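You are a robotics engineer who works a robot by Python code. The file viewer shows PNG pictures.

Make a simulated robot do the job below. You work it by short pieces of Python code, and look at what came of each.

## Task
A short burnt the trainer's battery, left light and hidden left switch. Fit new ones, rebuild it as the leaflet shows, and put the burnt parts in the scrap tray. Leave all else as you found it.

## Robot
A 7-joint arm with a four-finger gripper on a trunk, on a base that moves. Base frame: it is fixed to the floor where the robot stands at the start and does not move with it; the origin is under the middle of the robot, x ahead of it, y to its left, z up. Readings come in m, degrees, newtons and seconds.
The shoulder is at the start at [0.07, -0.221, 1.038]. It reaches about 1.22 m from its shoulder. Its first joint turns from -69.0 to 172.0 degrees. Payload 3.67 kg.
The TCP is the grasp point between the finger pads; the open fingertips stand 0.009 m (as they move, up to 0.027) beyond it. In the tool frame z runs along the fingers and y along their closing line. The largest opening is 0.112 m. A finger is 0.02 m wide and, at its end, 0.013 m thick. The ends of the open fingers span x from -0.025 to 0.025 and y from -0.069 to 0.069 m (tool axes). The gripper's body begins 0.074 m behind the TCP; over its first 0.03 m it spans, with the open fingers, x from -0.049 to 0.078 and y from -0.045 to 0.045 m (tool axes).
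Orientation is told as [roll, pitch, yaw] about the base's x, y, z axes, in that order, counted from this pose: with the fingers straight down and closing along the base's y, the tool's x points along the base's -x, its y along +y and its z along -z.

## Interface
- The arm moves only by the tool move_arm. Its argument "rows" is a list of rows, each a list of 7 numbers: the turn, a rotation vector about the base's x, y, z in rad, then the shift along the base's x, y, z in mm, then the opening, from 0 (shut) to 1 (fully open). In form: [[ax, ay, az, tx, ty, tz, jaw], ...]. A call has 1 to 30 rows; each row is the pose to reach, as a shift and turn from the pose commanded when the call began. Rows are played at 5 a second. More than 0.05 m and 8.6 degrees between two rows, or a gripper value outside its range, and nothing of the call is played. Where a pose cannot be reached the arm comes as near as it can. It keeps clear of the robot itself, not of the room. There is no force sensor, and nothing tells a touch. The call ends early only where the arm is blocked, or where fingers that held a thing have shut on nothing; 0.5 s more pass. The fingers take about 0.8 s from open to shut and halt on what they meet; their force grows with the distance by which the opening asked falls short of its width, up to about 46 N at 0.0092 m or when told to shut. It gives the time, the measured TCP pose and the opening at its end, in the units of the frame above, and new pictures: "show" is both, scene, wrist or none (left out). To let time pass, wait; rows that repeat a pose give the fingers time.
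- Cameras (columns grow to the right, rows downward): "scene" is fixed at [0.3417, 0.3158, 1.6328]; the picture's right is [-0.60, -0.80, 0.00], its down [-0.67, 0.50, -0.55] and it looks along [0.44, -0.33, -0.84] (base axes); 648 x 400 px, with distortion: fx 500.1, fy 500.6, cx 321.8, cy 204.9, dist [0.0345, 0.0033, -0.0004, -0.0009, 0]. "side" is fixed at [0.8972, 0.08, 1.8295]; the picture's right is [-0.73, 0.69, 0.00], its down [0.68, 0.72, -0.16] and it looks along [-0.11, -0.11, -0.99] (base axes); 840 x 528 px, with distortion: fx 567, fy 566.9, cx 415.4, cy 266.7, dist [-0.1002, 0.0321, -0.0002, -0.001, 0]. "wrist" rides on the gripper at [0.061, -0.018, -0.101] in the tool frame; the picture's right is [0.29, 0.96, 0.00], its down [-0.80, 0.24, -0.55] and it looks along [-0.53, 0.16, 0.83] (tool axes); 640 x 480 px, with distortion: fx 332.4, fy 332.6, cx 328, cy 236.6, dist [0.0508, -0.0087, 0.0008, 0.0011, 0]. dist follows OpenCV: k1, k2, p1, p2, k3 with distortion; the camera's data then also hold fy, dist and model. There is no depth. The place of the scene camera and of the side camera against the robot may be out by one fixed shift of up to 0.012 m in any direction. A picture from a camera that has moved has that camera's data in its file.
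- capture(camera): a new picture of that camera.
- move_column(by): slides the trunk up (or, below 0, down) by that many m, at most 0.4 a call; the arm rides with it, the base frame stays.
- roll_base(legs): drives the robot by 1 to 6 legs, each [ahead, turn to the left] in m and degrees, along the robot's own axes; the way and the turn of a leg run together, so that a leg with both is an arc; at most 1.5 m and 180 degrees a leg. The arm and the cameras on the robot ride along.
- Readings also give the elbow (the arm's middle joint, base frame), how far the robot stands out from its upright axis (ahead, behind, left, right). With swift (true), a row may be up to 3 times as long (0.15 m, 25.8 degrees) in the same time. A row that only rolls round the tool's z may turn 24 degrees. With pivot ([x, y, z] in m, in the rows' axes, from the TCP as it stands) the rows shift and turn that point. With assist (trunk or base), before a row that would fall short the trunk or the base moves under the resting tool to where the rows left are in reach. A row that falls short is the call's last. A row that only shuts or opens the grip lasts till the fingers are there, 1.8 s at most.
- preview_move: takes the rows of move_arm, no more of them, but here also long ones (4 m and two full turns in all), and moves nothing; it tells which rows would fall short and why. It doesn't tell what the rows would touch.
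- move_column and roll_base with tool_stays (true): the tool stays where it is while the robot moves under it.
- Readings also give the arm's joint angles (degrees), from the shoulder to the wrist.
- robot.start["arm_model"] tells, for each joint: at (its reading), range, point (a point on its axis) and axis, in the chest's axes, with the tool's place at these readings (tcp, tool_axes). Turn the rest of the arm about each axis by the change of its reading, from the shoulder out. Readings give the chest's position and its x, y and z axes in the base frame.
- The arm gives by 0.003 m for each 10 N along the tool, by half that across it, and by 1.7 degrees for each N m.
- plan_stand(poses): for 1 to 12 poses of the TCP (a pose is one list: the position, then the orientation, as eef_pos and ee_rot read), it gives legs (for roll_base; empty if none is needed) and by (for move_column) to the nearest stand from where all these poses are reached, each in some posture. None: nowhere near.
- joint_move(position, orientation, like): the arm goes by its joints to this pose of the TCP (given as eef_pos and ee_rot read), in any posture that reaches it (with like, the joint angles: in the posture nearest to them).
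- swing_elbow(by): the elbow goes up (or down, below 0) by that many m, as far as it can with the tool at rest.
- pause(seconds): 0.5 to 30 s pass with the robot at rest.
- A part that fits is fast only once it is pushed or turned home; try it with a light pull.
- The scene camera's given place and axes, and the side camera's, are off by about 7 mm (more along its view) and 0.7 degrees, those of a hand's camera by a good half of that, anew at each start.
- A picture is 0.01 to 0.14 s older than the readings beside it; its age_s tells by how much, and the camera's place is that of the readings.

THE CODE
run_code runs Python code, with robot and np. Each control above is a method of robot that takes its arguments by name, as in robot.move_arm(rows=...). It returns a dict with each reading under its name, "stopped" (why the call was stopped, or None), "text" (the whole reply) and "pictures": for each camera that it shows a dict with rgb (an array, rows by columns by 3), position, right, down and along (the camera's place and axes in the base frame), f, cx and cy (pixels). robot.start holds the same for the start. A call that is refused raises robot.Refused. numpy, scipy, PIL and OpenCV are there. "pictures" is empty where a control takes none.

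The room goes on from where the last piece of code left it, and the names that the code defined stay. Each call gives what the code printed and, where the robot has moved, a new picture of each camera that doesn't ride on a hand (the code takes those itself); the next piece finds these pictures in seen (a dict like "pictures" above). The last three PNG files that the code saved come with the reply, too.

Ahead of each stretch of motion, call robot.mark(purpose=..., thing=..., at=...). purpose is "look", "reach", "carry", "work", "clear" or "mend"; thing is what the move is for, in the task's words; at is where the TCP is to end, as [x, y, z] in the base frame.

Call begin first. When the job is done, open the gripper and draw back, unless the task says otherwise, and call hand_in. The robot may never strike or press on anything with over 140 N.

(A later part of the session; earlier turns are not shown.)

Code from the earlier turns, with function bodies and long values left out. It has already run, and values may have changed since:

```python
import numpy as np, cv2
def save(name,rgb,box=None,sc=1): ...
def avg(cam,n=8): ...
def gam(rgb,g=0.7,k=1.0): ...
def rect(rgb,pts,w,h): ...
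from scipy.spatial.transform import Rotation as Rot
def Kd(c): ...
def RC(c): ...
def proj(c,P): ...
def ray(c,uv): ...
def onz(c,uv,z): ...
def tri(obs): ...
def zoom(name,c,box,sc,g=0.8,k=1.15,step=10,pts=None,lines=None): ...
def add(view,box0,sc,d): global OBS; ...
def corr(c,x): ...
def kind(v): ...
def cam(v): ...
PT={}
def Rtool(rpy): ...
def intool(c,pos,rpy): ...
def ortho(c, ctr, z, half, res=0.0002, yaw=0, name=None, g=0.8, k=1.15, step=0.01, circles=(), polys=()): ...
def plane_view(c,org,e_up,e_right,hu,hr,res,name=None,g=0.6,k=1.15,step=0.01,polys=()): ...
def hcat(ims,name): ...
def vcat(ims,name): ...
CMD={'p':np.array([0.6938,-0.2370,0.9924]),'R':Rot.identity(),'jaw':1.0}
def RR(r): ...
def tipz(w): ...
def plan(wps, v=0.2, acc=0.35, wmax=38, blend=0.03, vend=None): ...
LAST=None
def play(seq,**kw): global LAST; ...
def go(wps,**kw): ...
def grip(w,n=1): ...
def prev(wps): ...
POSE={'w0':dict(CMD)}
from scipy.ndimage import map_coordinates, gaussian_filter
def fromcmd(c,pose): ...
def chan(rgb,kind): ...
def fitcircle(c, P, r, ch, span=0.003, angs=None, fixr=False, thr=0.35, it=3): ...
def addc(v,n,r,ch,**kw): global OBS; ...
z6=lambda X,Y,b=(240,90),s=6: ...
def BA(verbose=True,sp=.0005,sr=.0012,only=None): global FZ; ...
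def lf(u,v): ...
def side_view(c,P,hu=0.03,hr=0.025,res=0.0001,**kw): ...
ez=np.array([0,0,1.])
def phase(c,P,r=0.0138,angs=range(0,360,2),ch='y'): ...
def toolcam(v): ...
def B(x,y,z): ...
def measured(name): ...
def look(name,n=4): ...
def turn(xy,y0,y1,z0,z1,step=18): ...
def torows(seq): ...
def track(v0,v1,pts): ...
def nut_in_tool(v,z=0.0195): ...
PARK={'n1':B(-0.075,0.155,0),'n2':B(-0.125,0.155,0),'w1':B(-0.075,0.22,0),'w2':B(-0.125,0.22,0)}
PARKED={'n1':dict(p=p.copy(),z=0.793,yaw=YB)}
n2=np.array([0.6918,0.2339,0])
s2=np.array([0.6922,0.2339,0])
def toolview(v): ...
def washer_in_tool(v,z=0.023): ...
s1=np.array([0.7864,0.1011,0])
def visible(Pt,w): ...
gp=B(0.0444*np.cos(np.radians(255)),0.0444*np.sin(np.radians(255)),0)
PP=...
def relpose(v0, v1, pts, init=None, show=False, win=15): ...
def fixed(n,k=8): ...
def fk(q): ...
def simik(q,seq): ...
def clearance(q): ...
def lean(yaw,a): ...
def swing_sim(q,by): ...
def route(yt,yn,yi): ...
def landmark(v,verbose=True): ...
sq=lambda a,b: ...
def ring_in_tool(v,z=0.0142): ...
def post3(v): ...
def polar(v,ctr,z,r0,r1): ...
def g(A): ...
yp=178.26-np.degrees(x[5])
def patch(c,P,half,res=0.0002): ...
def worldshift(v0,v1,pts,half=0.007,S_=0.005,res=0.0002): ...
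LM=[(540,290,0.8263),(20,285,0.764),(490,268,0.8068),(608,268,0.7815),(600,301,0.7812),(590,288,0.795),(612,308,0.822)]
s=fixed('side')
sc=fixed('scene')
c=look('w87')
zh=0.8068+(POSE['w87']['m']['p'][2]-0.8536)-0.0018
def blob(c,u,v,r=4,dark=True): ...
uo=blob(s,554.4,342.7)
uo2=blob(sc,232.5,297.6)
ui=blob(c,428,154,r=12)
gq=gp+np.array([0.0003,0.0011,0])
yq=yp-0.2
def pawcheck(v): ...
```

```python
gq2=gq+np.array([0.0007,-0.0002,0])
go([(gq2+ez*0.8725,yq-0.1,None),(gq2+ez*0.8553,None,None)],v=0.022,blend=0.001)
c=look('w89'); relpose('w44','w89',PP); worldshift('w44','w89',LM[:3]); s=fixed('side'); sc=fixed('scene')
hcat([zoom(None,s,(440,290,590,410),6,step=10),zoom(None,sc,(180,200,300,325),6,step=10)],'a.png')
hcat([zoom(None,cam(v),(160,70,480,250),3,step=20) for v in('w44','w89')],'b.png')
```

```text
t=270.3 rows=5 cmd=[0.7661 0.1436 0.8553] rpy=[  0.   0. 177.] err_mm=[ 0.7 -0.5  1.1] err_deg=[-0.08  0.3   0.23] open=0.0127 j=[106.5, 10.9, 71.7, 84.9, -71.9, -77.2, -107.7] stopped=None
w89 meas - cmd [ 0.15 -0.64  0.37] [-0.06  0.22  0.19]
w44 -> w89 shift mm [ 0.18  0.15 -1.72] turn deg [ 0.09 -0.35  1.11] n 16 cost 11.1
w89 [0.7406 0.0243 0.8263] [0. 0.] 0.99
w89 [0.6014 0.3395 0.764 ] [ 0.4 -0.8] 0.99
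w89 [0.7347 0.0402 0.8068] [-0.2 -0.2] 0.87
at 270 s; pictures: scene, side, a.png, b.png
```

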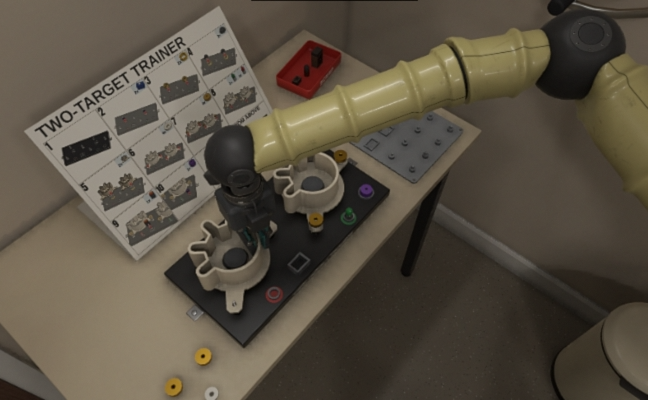

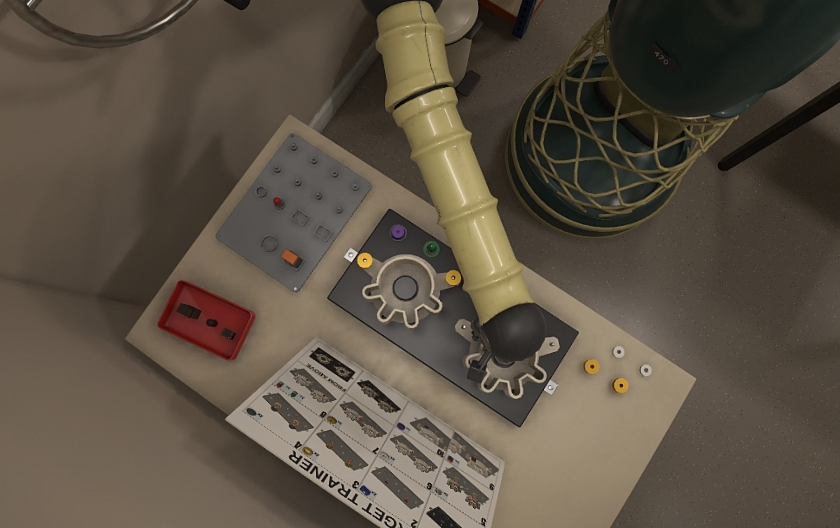

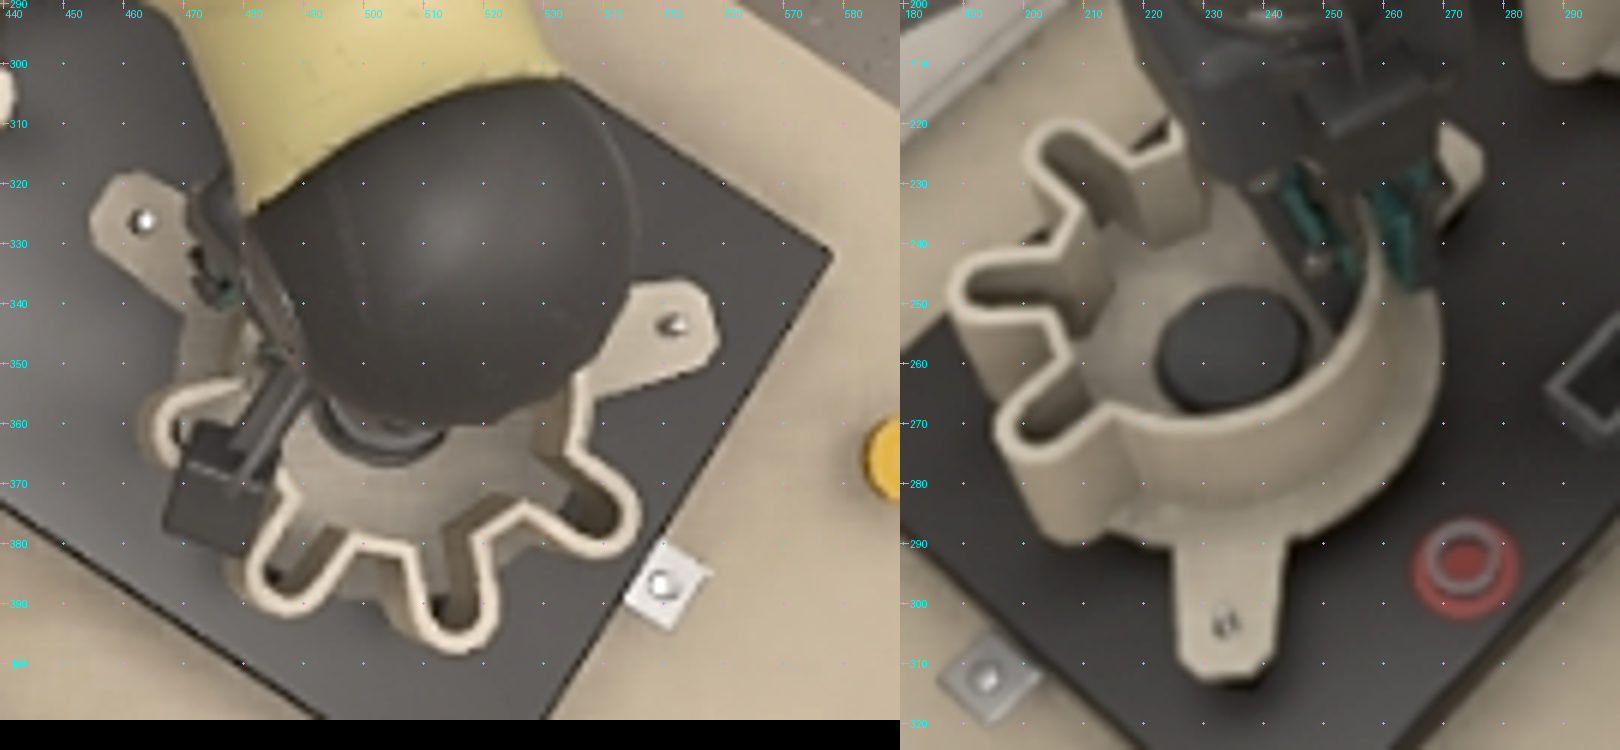

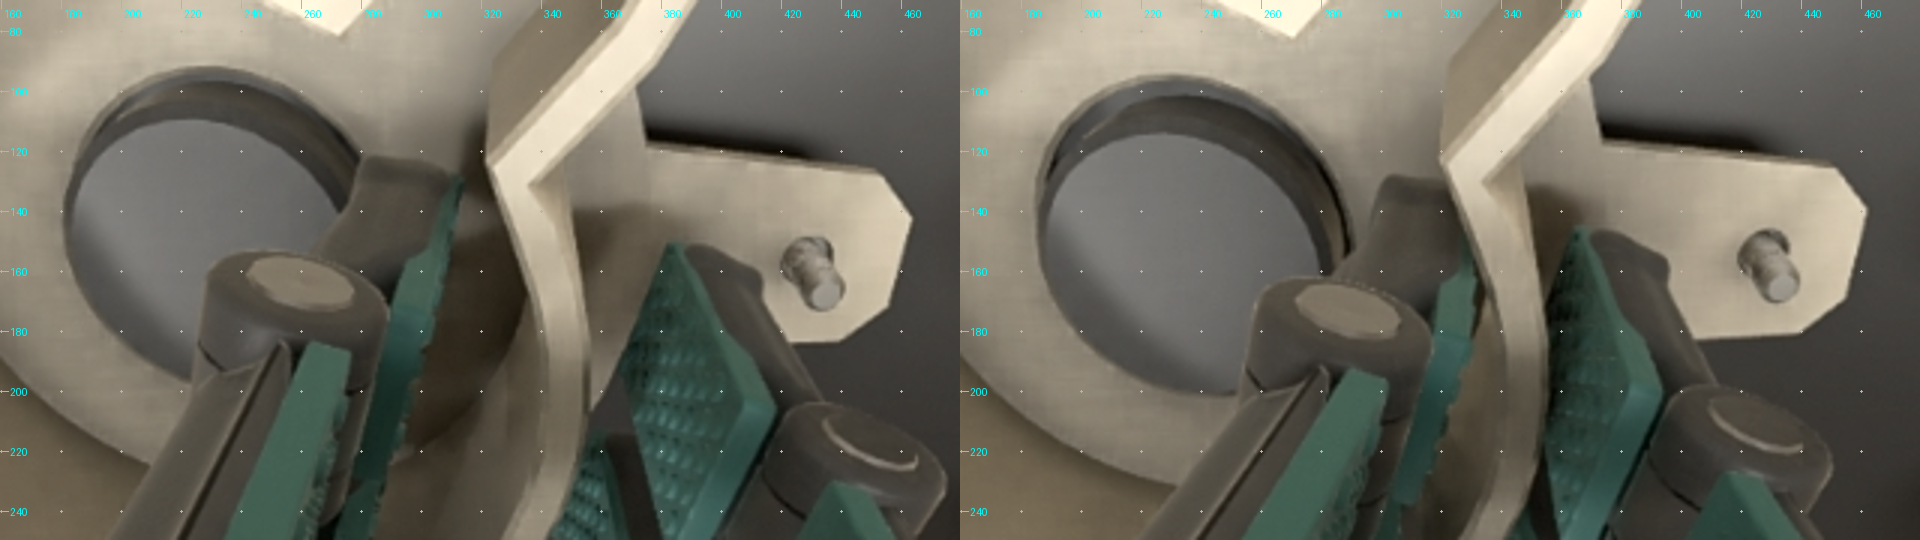

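```python
robot.mark(purpose='clear',thing='left target (paw)',at=[0.7661,0.1436,0.905])
play([(gq2+ez*0.8548,CMD['R'],0.028/0.112)])
c=look('w90'); worldshift('w44','w90',LM[:3]+[(83,71,0.856),(207,49,0.856),(271,81,0.856),(55,169,0.856),(458,134,0.8068),(450,178,0.8068),(134,125,0.8068)],half=0.005)
print(PARKED)
for i in range(28,44):
    v='w%d'%i
    if v in POSE: print(v,np.round(POSE[v]['p'],4),np.round(POSE[v]['m']['p'],4),round(POSE[v]['R'].as_euler('xyz',degrees=True)[2],1),round(POSE[v]['jaw']*.112,4),POSE[v]['read']['opening'])
s=fixed('side'); sc=fixed('scene')
for k,z in(('w1',0.764),('w2',0.764),('n1',0.774),('n2',0.774)):
    p=np.array(PARK[k]); u=blob(s,*proj(s,p+ez*z)[0]); print(k,onz(s,u,z),PARK[k])
```

```text
t=270.9 rows=1 cmd=[0.7661 0.1436 0.8548] rpy=[  0.   0. 177.] err_mm=[ 1.  -0.8  1.4] err_deg=[0.02 0.3  0.23] open=0.0283 j=[106.5, 10.8, 71.7, 84.9, -71.8, -77.2, -107.8] stopped=None
w90 meas - cmd [ 0.49 -0.9   0.73] [-0.02  0.23  0.19]
w90 [0.7406 0.0243 0.8263] [0.  0.2] 0.99
w90 [0.6014 0.3395 0.764 ] [ 0.6 -0.8] 0.99
w90 [0.7347 0.0402 0.8068] [0. 0.] 0.96
w90 [0.7979 0.2204 0.856 ] [ 0.2 -0.6] 0.99
w90 [0.8122 0.189  0.856 ] [ 0.4 -0.2] 0.95
w90 [0.8092 0.1717 0.856 ] [ 0.2 -0.2] 0.93
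w90 [0.7658 0.2327 0.856 ] [ 0.4 -0.8] 0.98
w90 [0.7996 0.0933 0.8068] [0.6 0. ] 0.99
w90 [0.7795 0.087  0.8068] [0.6 0. ] 0.99
w90 [0.7661 0.2321 0.8068] [ 0.2 -0.6] 0.94
{'n1': {'p': array([0.659 , 0.3211, 0.    ]), 'z': 0.793, 'yaw': 12.95}, 'n2': {'p': array([0.6444, 0.3844, 0.    ]), 'z': 0.793, 'yaw': 148}, 'w2': {'p': array([0.6002, 0.3404, 0.    ]), 'z': 0.7875, 'yaw': 148}, 'w1': {'p': array([0.586 , 0.4018, 0.    ]), 'z': 0.7875, 'yaw': 103}, 'paw': {'p': array([0.771 , 0.3851, 0.    ]), 'z': 0.8105, 'yaw': 178}, 'cap': {'p': array([0.8374, 0.1294, 0.    ]), 'z': 0.8145, 'yaw': 178}, 'ring': {'p': array([0.7549, 0.252 , 0.    ]), 'z': 0.8132, 'yaw': 178}}
w28 [0.659  0.3211 0.7925] [0.6591 0.3217 0.7931] 13.0 0.036 0.0355
w29 [0.6922 0.2336 0.895 ] [0.6928 0.2339 0.8949] -47.0 0.036 0.0355
w30 [0.6918 0.2339 0.8467] [0.6925 0.2335 0.8475] -122.0 0.019 0.025
w31 [0.6918 0.2339 0.8474] [0.6917 0.2335 0.8473] -122.0 0.019 0.0252
w32 [0.6918 0.2339 0.8522] [0.6925 0.2332 0.8514] 133.0 0.019 0.0253
w33 [0.6918 0.2339 0.91  ] [0.6923 0.2341 0.9104] 148.0 0.019 0.0253
w34 [0.6444 0.3844 0.7922] [0.645  0.3847 0.7914] 148.0 0.034 0.0345
w35 [0.6918 0.2339 0.853 ] [0.6917 0.2331 0.8535] 148.0 0.031 0.0313
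w36 [0.6922 0.2339 0.8335] [0.6924 0.2334 0.8349] 148.0 0.015 0.0196
w37 [0.6922 0.2339 0.864 ] [0.6937 0.233  0.8639] 148.0 0.015 0.0196
w38 [0.6002 0.3404 0.7872] [0.6009 0.3403 0.7875] 148.0 0.031 0.0309
w39 [0.7864 0.1011 0.853 ] [0.7862 0.1004 0.8527] 103.0 0.031 0.0309
w40 [0.7864 0.1011 0.8342] [0.787  0.1014 0.8354] 103.0 0.015 0.0193
w41 [0.7864 0.1011 0.902 ] [0.7873 0.1012 0.9026] 103.0 0.015 0.0193
w42 [0.586  0.4018 0.7872] [0.5865 0.4015 0.7871] 103.0 0.031 0.0305
w43 [0.7651 0.1427 0.905 ] [0.7663 0.1414 0.9048] 178.0 0.028 0.0276
w1 [0.5862 0.4012 0.764 ] [0.586  0.4018 0.    ]
w2 [0.5996 0.3403 0.764 ] [0.6002 0.3404 0.    ]
n1 [0.6593 0.3214 0.774 ] [0.659  0.3211 0.    ]
n2 [0.644  0.3848 0.774 ] [0.6444 0.3844 0.    ]
at 271 s; pictures: scene, side
```

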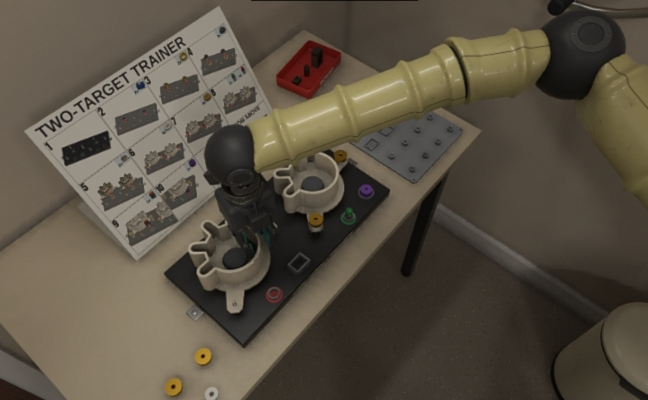

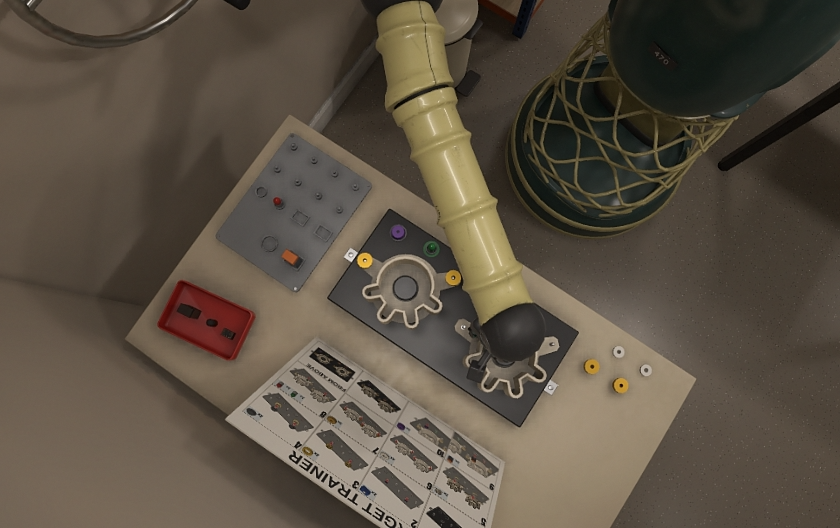

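```python
pw1=PARK['w1']+np.array([0,-0.0004,0])
robot.mark(purpose='reach',thing='washer for the inner stud',at=[0.586,0.4014,0.7875])
go([(gq2+ez*0.91,None,None),((0.66,0.295,0.905),130,0.031),(pw1+ez*0.845,103,None),(pw1+ez*0.7876,None,None)],v=0.2,acc=0.3,blend=0.025)
c=look('w91'); print(washer_in_tool('w42'),washer_in_tool('w91'))
hcat([zoom(None,cam(v),(230,100,450,280),4,step=20) for v in('w42','w91')],'a.png')
```

```text
t=274.5 rows=16 cmd=[0.586  0.4014 0.7876] rpy=[  0.   0. 103.] err_mm=[-0.5 -1.  -0.1] err_deg=[-0.1  -0.02  0.2 ] open=0.0311 j=[111.4, -17.1, 64.9, 80.8, -62.0, -64.6, -16.5] stopped=None
w91 meas - cmd [-0.1  -0.47  0.73] [-0.05  0.02  0.19]
(array([-0.6 , -0.15]), np.float64(4.18), 66) (array([-0.43, -0.14]), np.float64(4.16), 66)
at 275 s; pictures: scene, side, a.png
```

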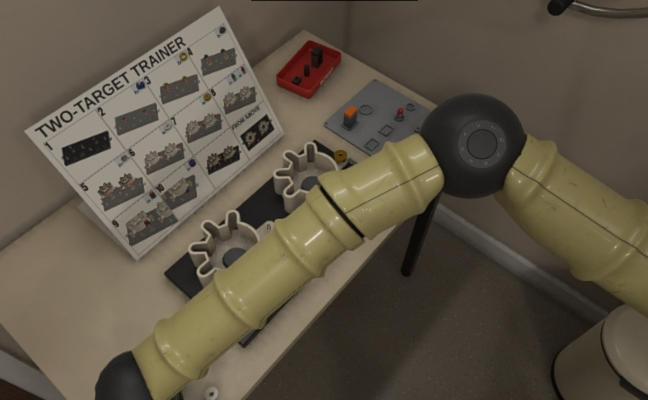

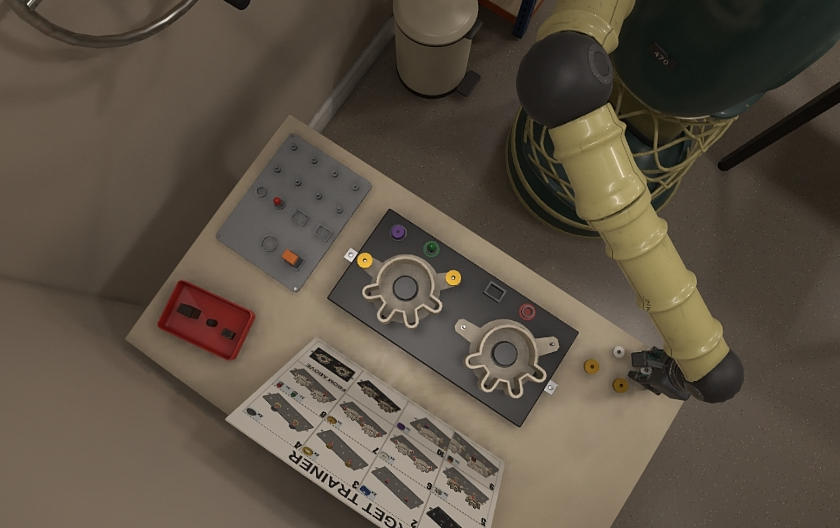

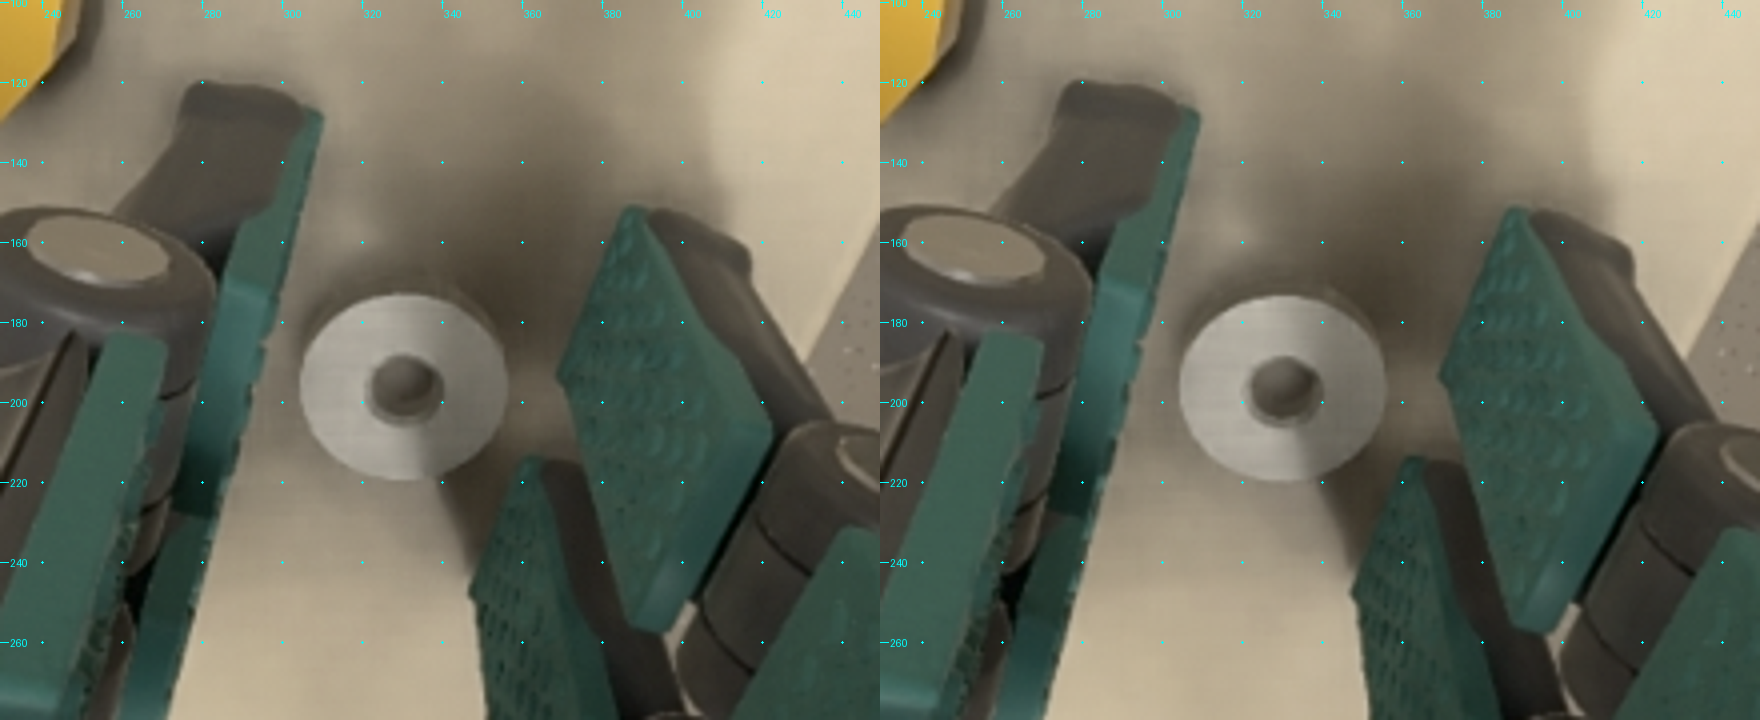

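```python
grip(0.015); c=look('w92'); print(washer_in_tool('w92'),washer_in_tool('w40'),washer_in_tool('w41'))
assert 0.018<LAST['opening']<0.0215
robot.mark(purpose='carry',thing='washer for the inner stud',at=[0.7864,0.1011,0.8355])
go([(pw1+ez*0.85,None,None),((0.65,0.305,0.905),None,None),(s1+ez*0.907,None,None),(s1+ez*0.853,None,None)],v=0.2,acc=0.25,blend=0.022)
c=look('w93'); print(washer_in_tool('w93'))
hcat([zoom(None,cam(v),(0,0,640,480),1.5,step=40) for v in('w39','w93')],'a.png')
hcat([zoom(None,cam(v),(280,130,400,240),5,step=10) for v in('w39','w40','w93')],'b.png')
```

```text
t=275.7 rows=1 cmd=[0.586  0.4014 0.7876] rpy=[  0.   0. 103.] err_mm=[-0.1 -1.   0.4] err_deg=[-0.1  -0.02  0.2 ] open=0.0196 j=[111.4, -17.1, 64.9, 80.7, -61.9, -64.6, -16.6] stopped=None
w92 meas - cmd [ 0.34 -0.42  1.23] [-0.05  0.03  0.2 ]
(array([-0.04, -0.18]), np.float64(4.26), 55) (array([-1.16, -0.72]), np.float64(3.87), 58) (array([-0.78, -0.35]), np.float64(4.33), 59)
t=279.6 rows=17 cmd=[0.7864 0.1011 0.853 ] rpy=[  0.   0. 103.] err_mm=[-0.4 -0.5  1.3] err_deg=[0.  0.  0.2] open=0.0196 j=[112.9, 11.5, 61.5, 85.2, -64.1, -70.3, -39.8] stopped=None
w93 meas - cmd [-0.2  -0.51  1.  ] [-0.02  0.05  0.19]
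(array([-0.5 , -0.85]), np.float64(3.86), 71)
at 280 s; pictures: scene, side, a.png, b.png
```

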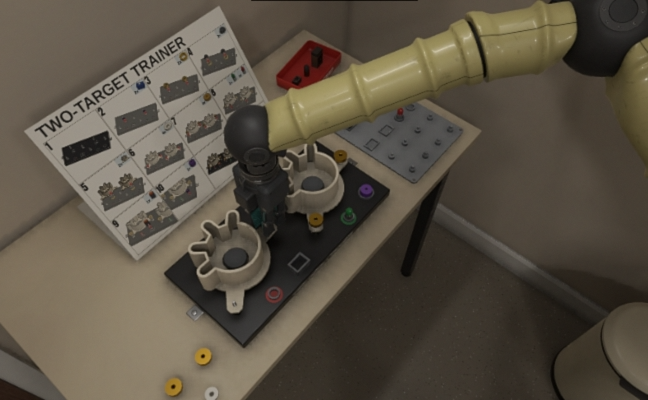

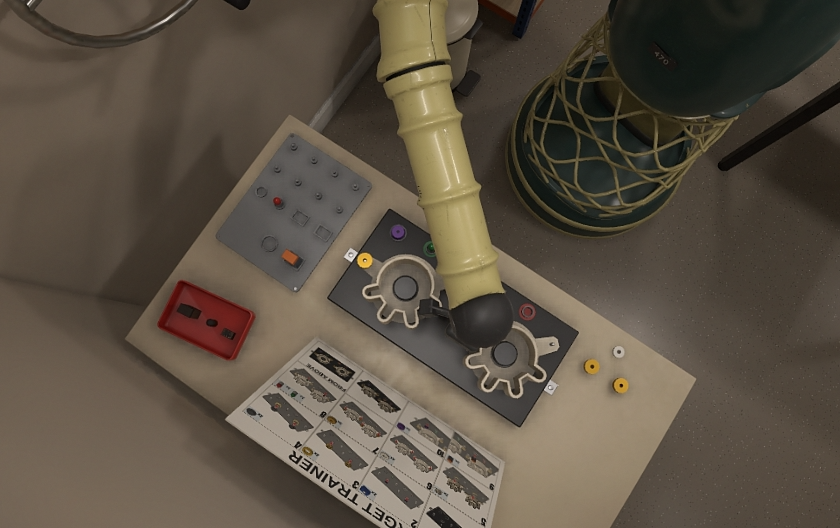

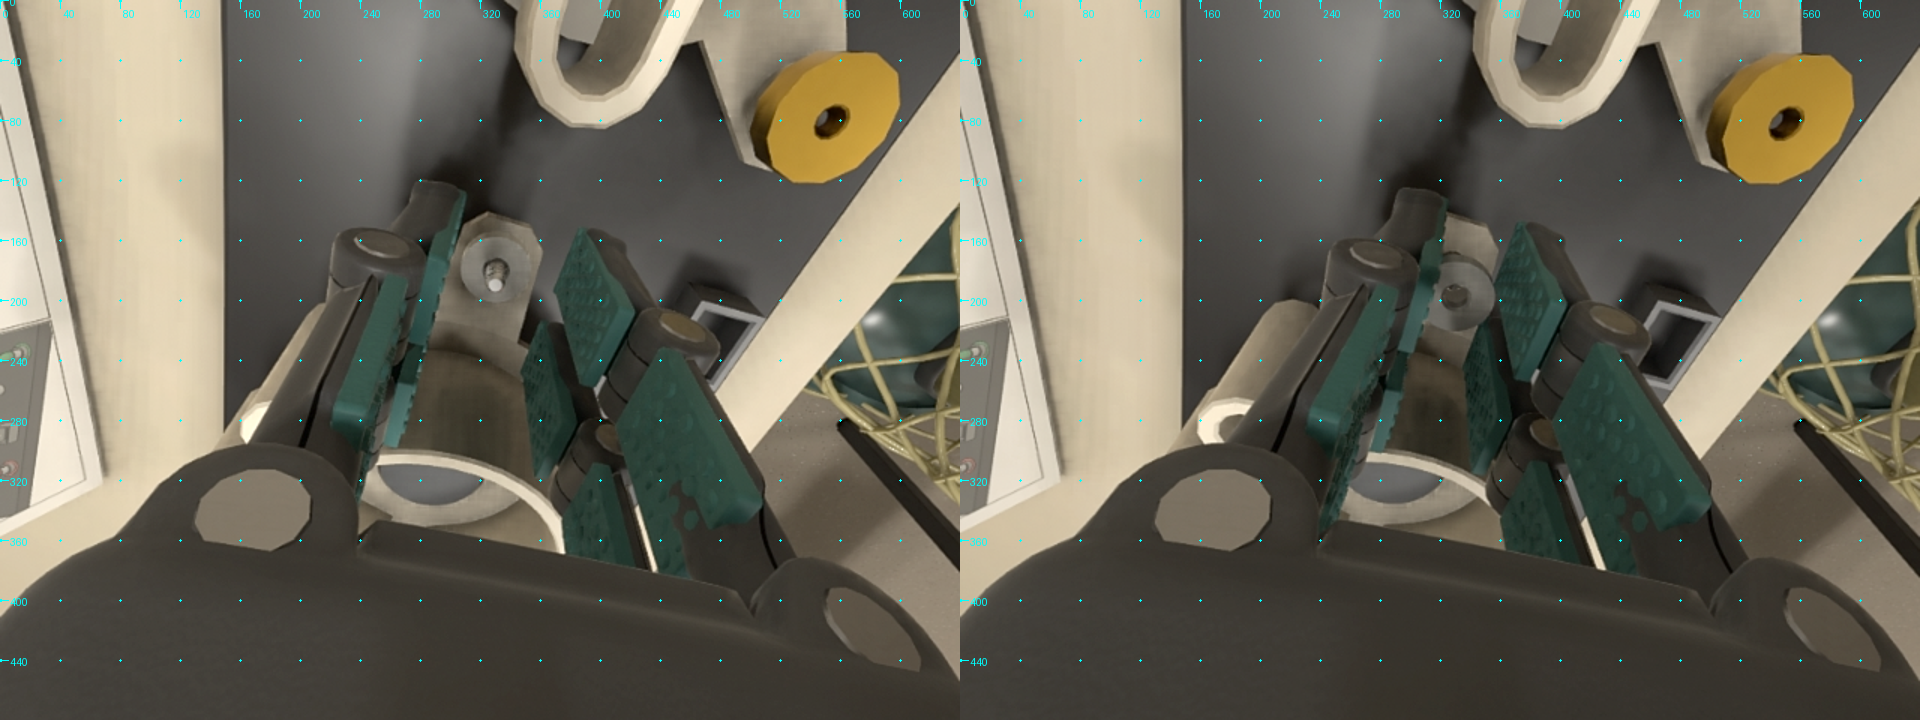

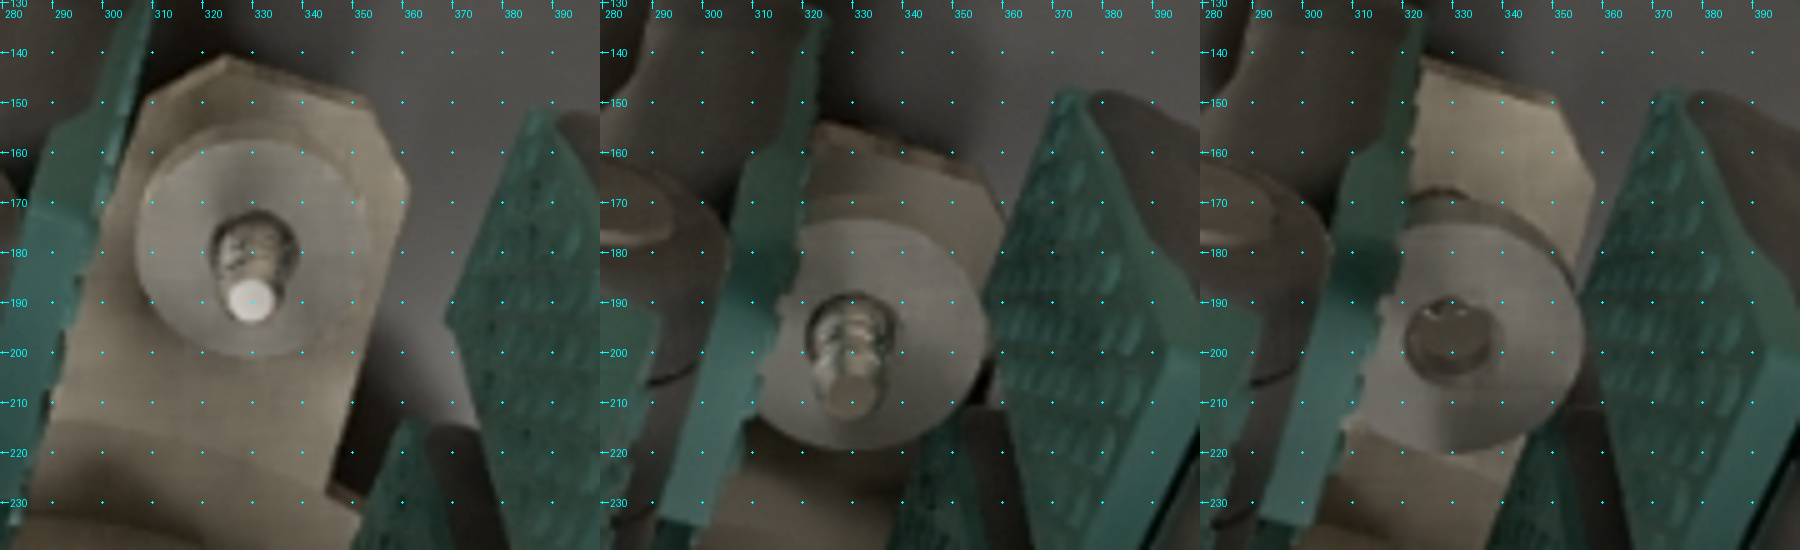

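```python
L1=[(555,80,0.8263),(590,42,0.8263),(597,68,0.8263),(528,120,0.8263),(552,120,0.8263),(496,106,0.8068),(468,28,0.8068),(400,84,0.856),(372,82,0.856),(395,64,0.856),(346,30,0.856),(467,202,0.797),(504,213,0.797),(66,320,0.76)]
x=relpose('w39','w93',L1,show=True)
st=onz(toolview('w39'),np.array([330,189.7]),0.820-POSE['w39']['m']['p'][2]); st2=Rot.from_rotvec(x[3:]).apply(st)+x[:3]
print(st*1000,st2*1000,proj(toolview('w93'),st2))
print(onz(toolview('w39'),np.array([330.3,179.5]),0.8118-POSE['w39']['m']['p'][2])*1000, onz(toolview('w93'),np.array([330.4,198.2]),-0.0235)*1000,onz(toolview('w40'),np.array([330.3,197]),-0.0235)*1000)
```

```text
[0.95 0.97 0.99 0.97 0.99 0.96 0.98 0.98 0.99 0.93 0.96 0.97 0.93 0.95] [ 0.1  0.  -0.3 -0.9  0.2  0.1 -0.6 -0.5 -1.3  0.5  0.7  0.2  0.2 -0.1 -0.5 -0.   0.2  0.   1.7 -0.1 -0.2  0.2  0.2  0.2  0.1 -0.  -0.1 -0. ]
w39 -> w93 shift mm [ 0.24 -0.54 -0.89] turn deg [-0.05 -0.03 -0.26] n 14 cost 17.5
[  0.4291  -0.138  -32.7215] [  0.6858  -0.7053 -33.6111] [[328.6324 189.0018]]
[ -0.8435  -0.3625 -40.9215] [ -0.0667  -0.1271 -23.5   ] [ -0.5992  -0.3335 -23.5   ]
at 280 s; pictures: none, as the robot has not moved
```

```python
t1=s1+np.array([0.0006,0.0001,0])
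go([(t1+ez*0.8495,None,None),(t1+ez*0.8348,None,None)],v=0.03,blend=0.0015)
c=look('w94'); print(washer_in_tool('w94'))
hcat([zoom(None,cam(v),(280,130,400,240),6,step=10) for v in('w40','w94')],'b.png')
```

```text
t=280.7 rows=4 cmd=[0.787  0.1012 0.8348] rpy=[  0.   0. 103.] err_mm=[ 0.5 -2.   0.2] err_deg=[0.  0.  0.2] open=0.0196 j=[111.4, 11.4, 61.4, 85.1, -65.4, -69.6, -39.4] stopped=None
w94 meas - cmd [ 0.66 -1.81 -0.05] [-0.02  0.03  0.2 ]
(array([-0.29, -0.31]), np.float64(4.25), 55)
at 281 s; pictures: scene, side, b.png
```

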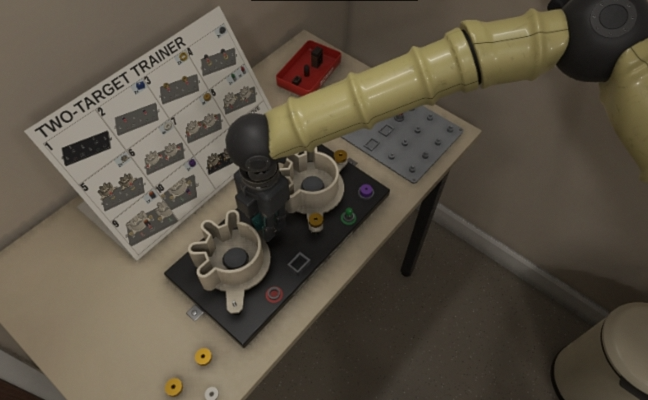

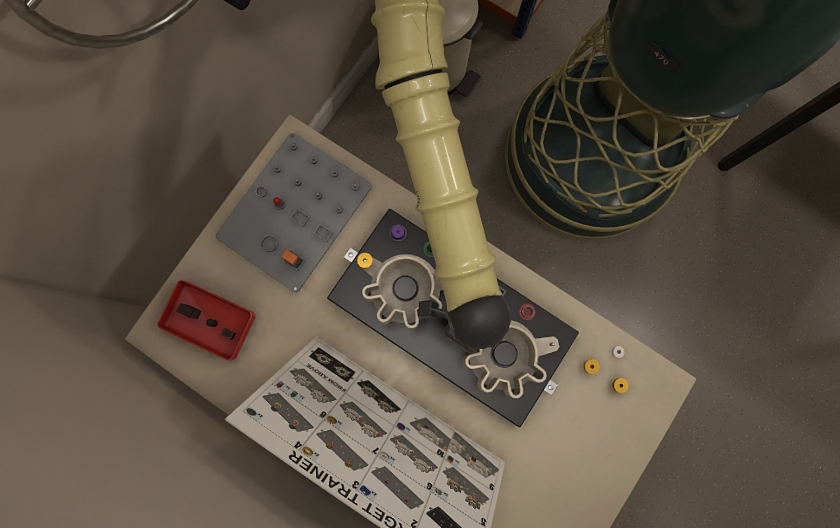

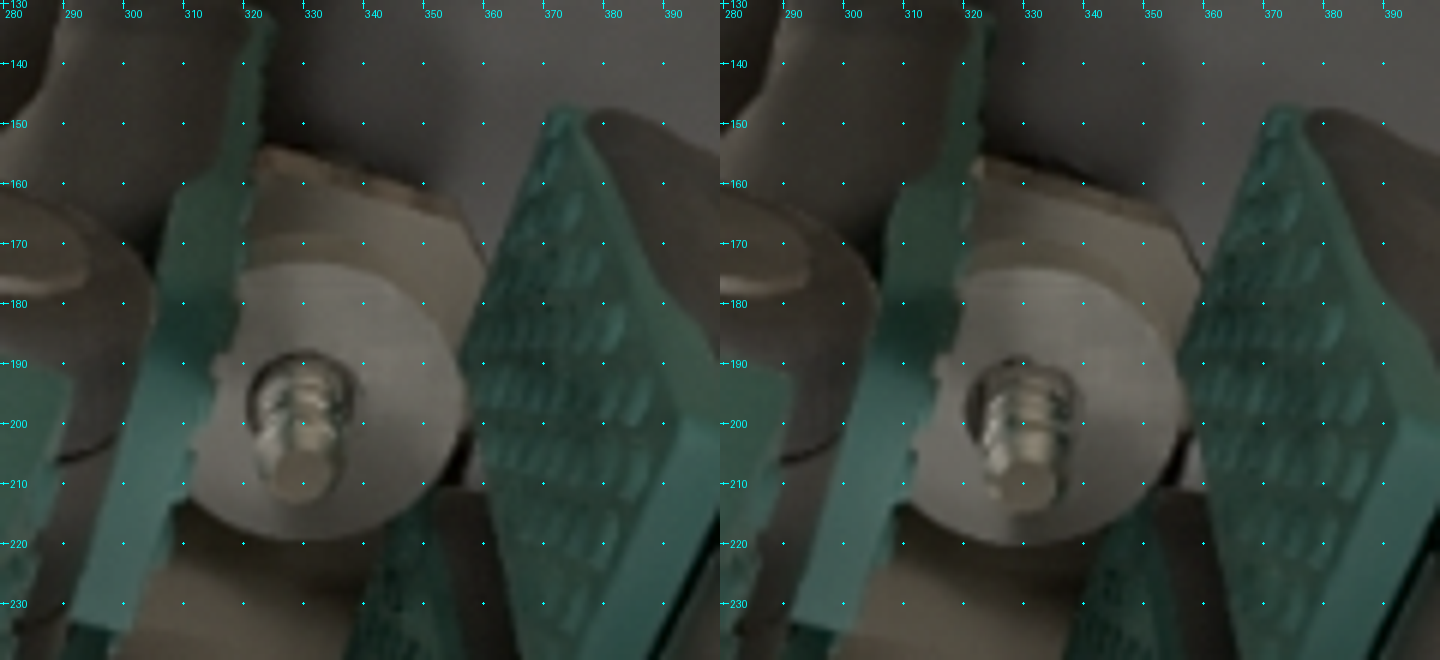

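```python
robot.mark(purpose='clear',thing='washer on the inner stud',at=[0.787,0.1012,0.905])
grip(0.031); c=look('w95')
pw2=PARK['w2']+np.array([0,-0.0002,0])
robot.mark(purpose='reach',thing='washer for the outer stud',at=[0.6002,0.3402,0.7876])
go([(t1+ez*0.908,None,None),((0.655,0.27,0.905),138,None),(pw2+ez*0.85,148,None),(pw2+ez*0.7876,None,None)],v=0.2,acc=0.3,blend=0.022)
c=look('w96'); print(washer_in_tool('w38'),washer_in_tool('w96'))
hcat([zoom(None,cam(v),(240,110,440,270),3,step=20) for v in('w95','w38','w96')],'a.png')
```

```text
t=281.3 rows=1 cmd=[0.787  0.1012 0.8348] rpy=[  0.   0. 103.] err_mm=[ 0.7 -2.2 -0.1] err_deg=[0.  0.  0.2] open=0.0307 j=[111.4, 11.5, 61.4, 85.1, -65.4, -69.6, -39.4] stopped=None
w95 meas - cmd [ 0.91 -2.06 -0.35] [-0.02  0.04  0.19]
t=284.6 rows=15 cmd=[0.6002 0.3402 0.7876] rpy=[  0.   0. 148.] err_mm=[ 0.9 -0.2 -0.4] err_deg=[ 0.   0.  -0.2] open=0.0307 j=[107.7, -8.9, 68.5, 87.4, -69.9, -67.9, -58.9] stopped=None
w96 meas - cmd [ 1.12  0.51 -0.4 ] [-0.05  0.01 -0.19]
(array([ 0.05, -0.39]), np.float64(4.06), 71) (array([0.46, 0.17]), np.float64(4.03), 72)
at 285 s; pictures: scene, side, a.png
```

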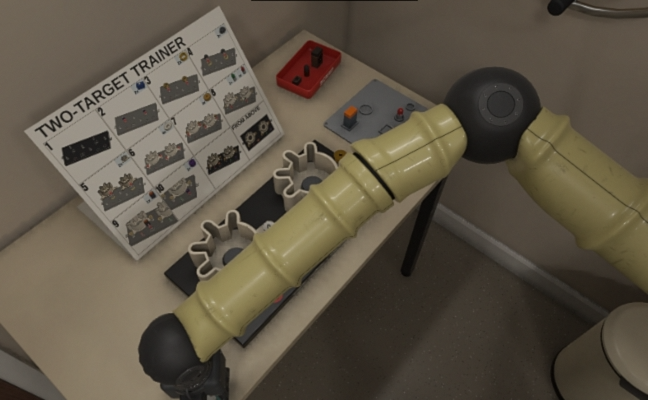

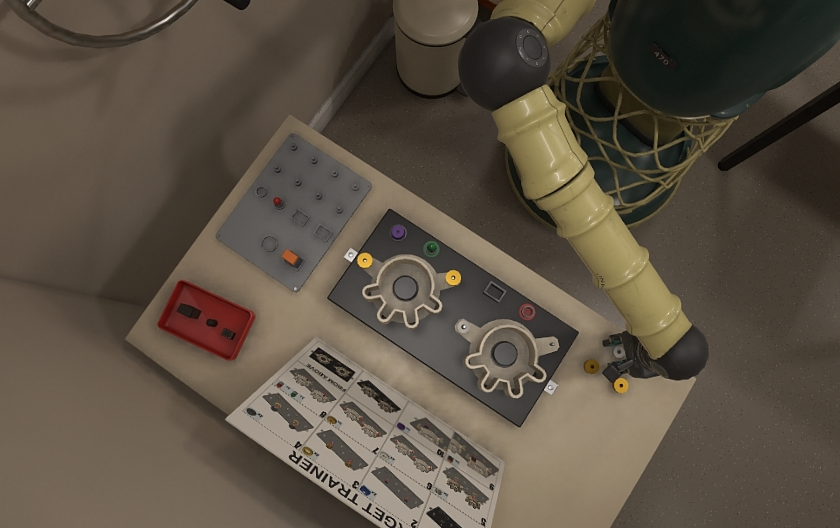

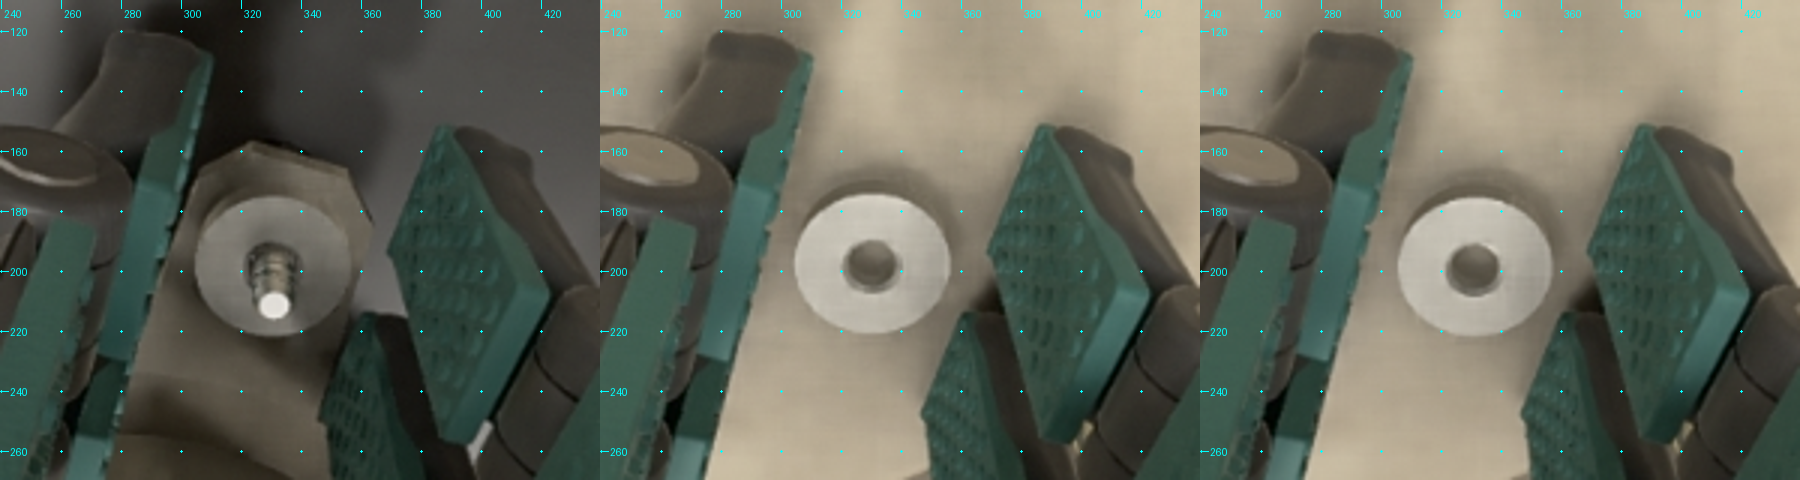

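```python
grip(0.015); c=look('w97'); print(washer_in_tool('w97'))
assert 0.018<LAST['opening']<0.0215
robot.mark(purpose='carry',thing='washer for the outer stud',at=[0.6922,0.2339,0.835])
go([(pw2+ez*0.85,None,None),(s2+np.array([-0.02,0.023,0.878]),None,None),(s2+ez*0.874,None,None),(s2+ez*0.853,None,None)],v=0.16,acc=0.25,blend=0.025)
c=look('w98'); print(washer_in_tool('w98'))
hcat([zoom(None,cam(v),(0,0,640,480),1.5,step=40) for v in('w35','w98')],'a.png')
hcat([zoom(None,cam(v),(280,130,400,240),5,step=10) for v in('w35','w36','w98')],'b.png')
```

```text
t=285.2 rows=1 cmd=[0.6002 0.3402 0.7876] rpy=[  0.   0. 148.] err_mm=[ 0.9 -0.7 -0.4] err_deg=[ 0.   0.  -0.2] open=0.0195 j=[107.8, -8.8, 68.5, 87.5, -69.9, -67.8, -58.9] stopped=None
w97 meas - cmd [ 1.42  0.43 -0.1 ] [-0.04  0.02 -0.2 ]
(array([ 0.43, -0.47]), np.float64(4.06), 72)
t=287.7 rows=11 cmd=[0.6922 0.2339 0.853 ] rpy=[  0.   0. 148.] err_mm=[-0.4 -1.   0.8] err_deg=[-0.08  0.05 -0.2 ] open=0.0195 j=[110.7, 2.5, 69.0, 87.7, -67.4, -72.3, -70.1] stopped=None
w98 meas - cmd [-0.38 -0.56  1.32] [-0.11  0.07 -0.19]
(array([ 0.36, -0.4 ]), np.float64(4.14), 63)
at 288 s; pictures: scene, side, a.png, b.png
```

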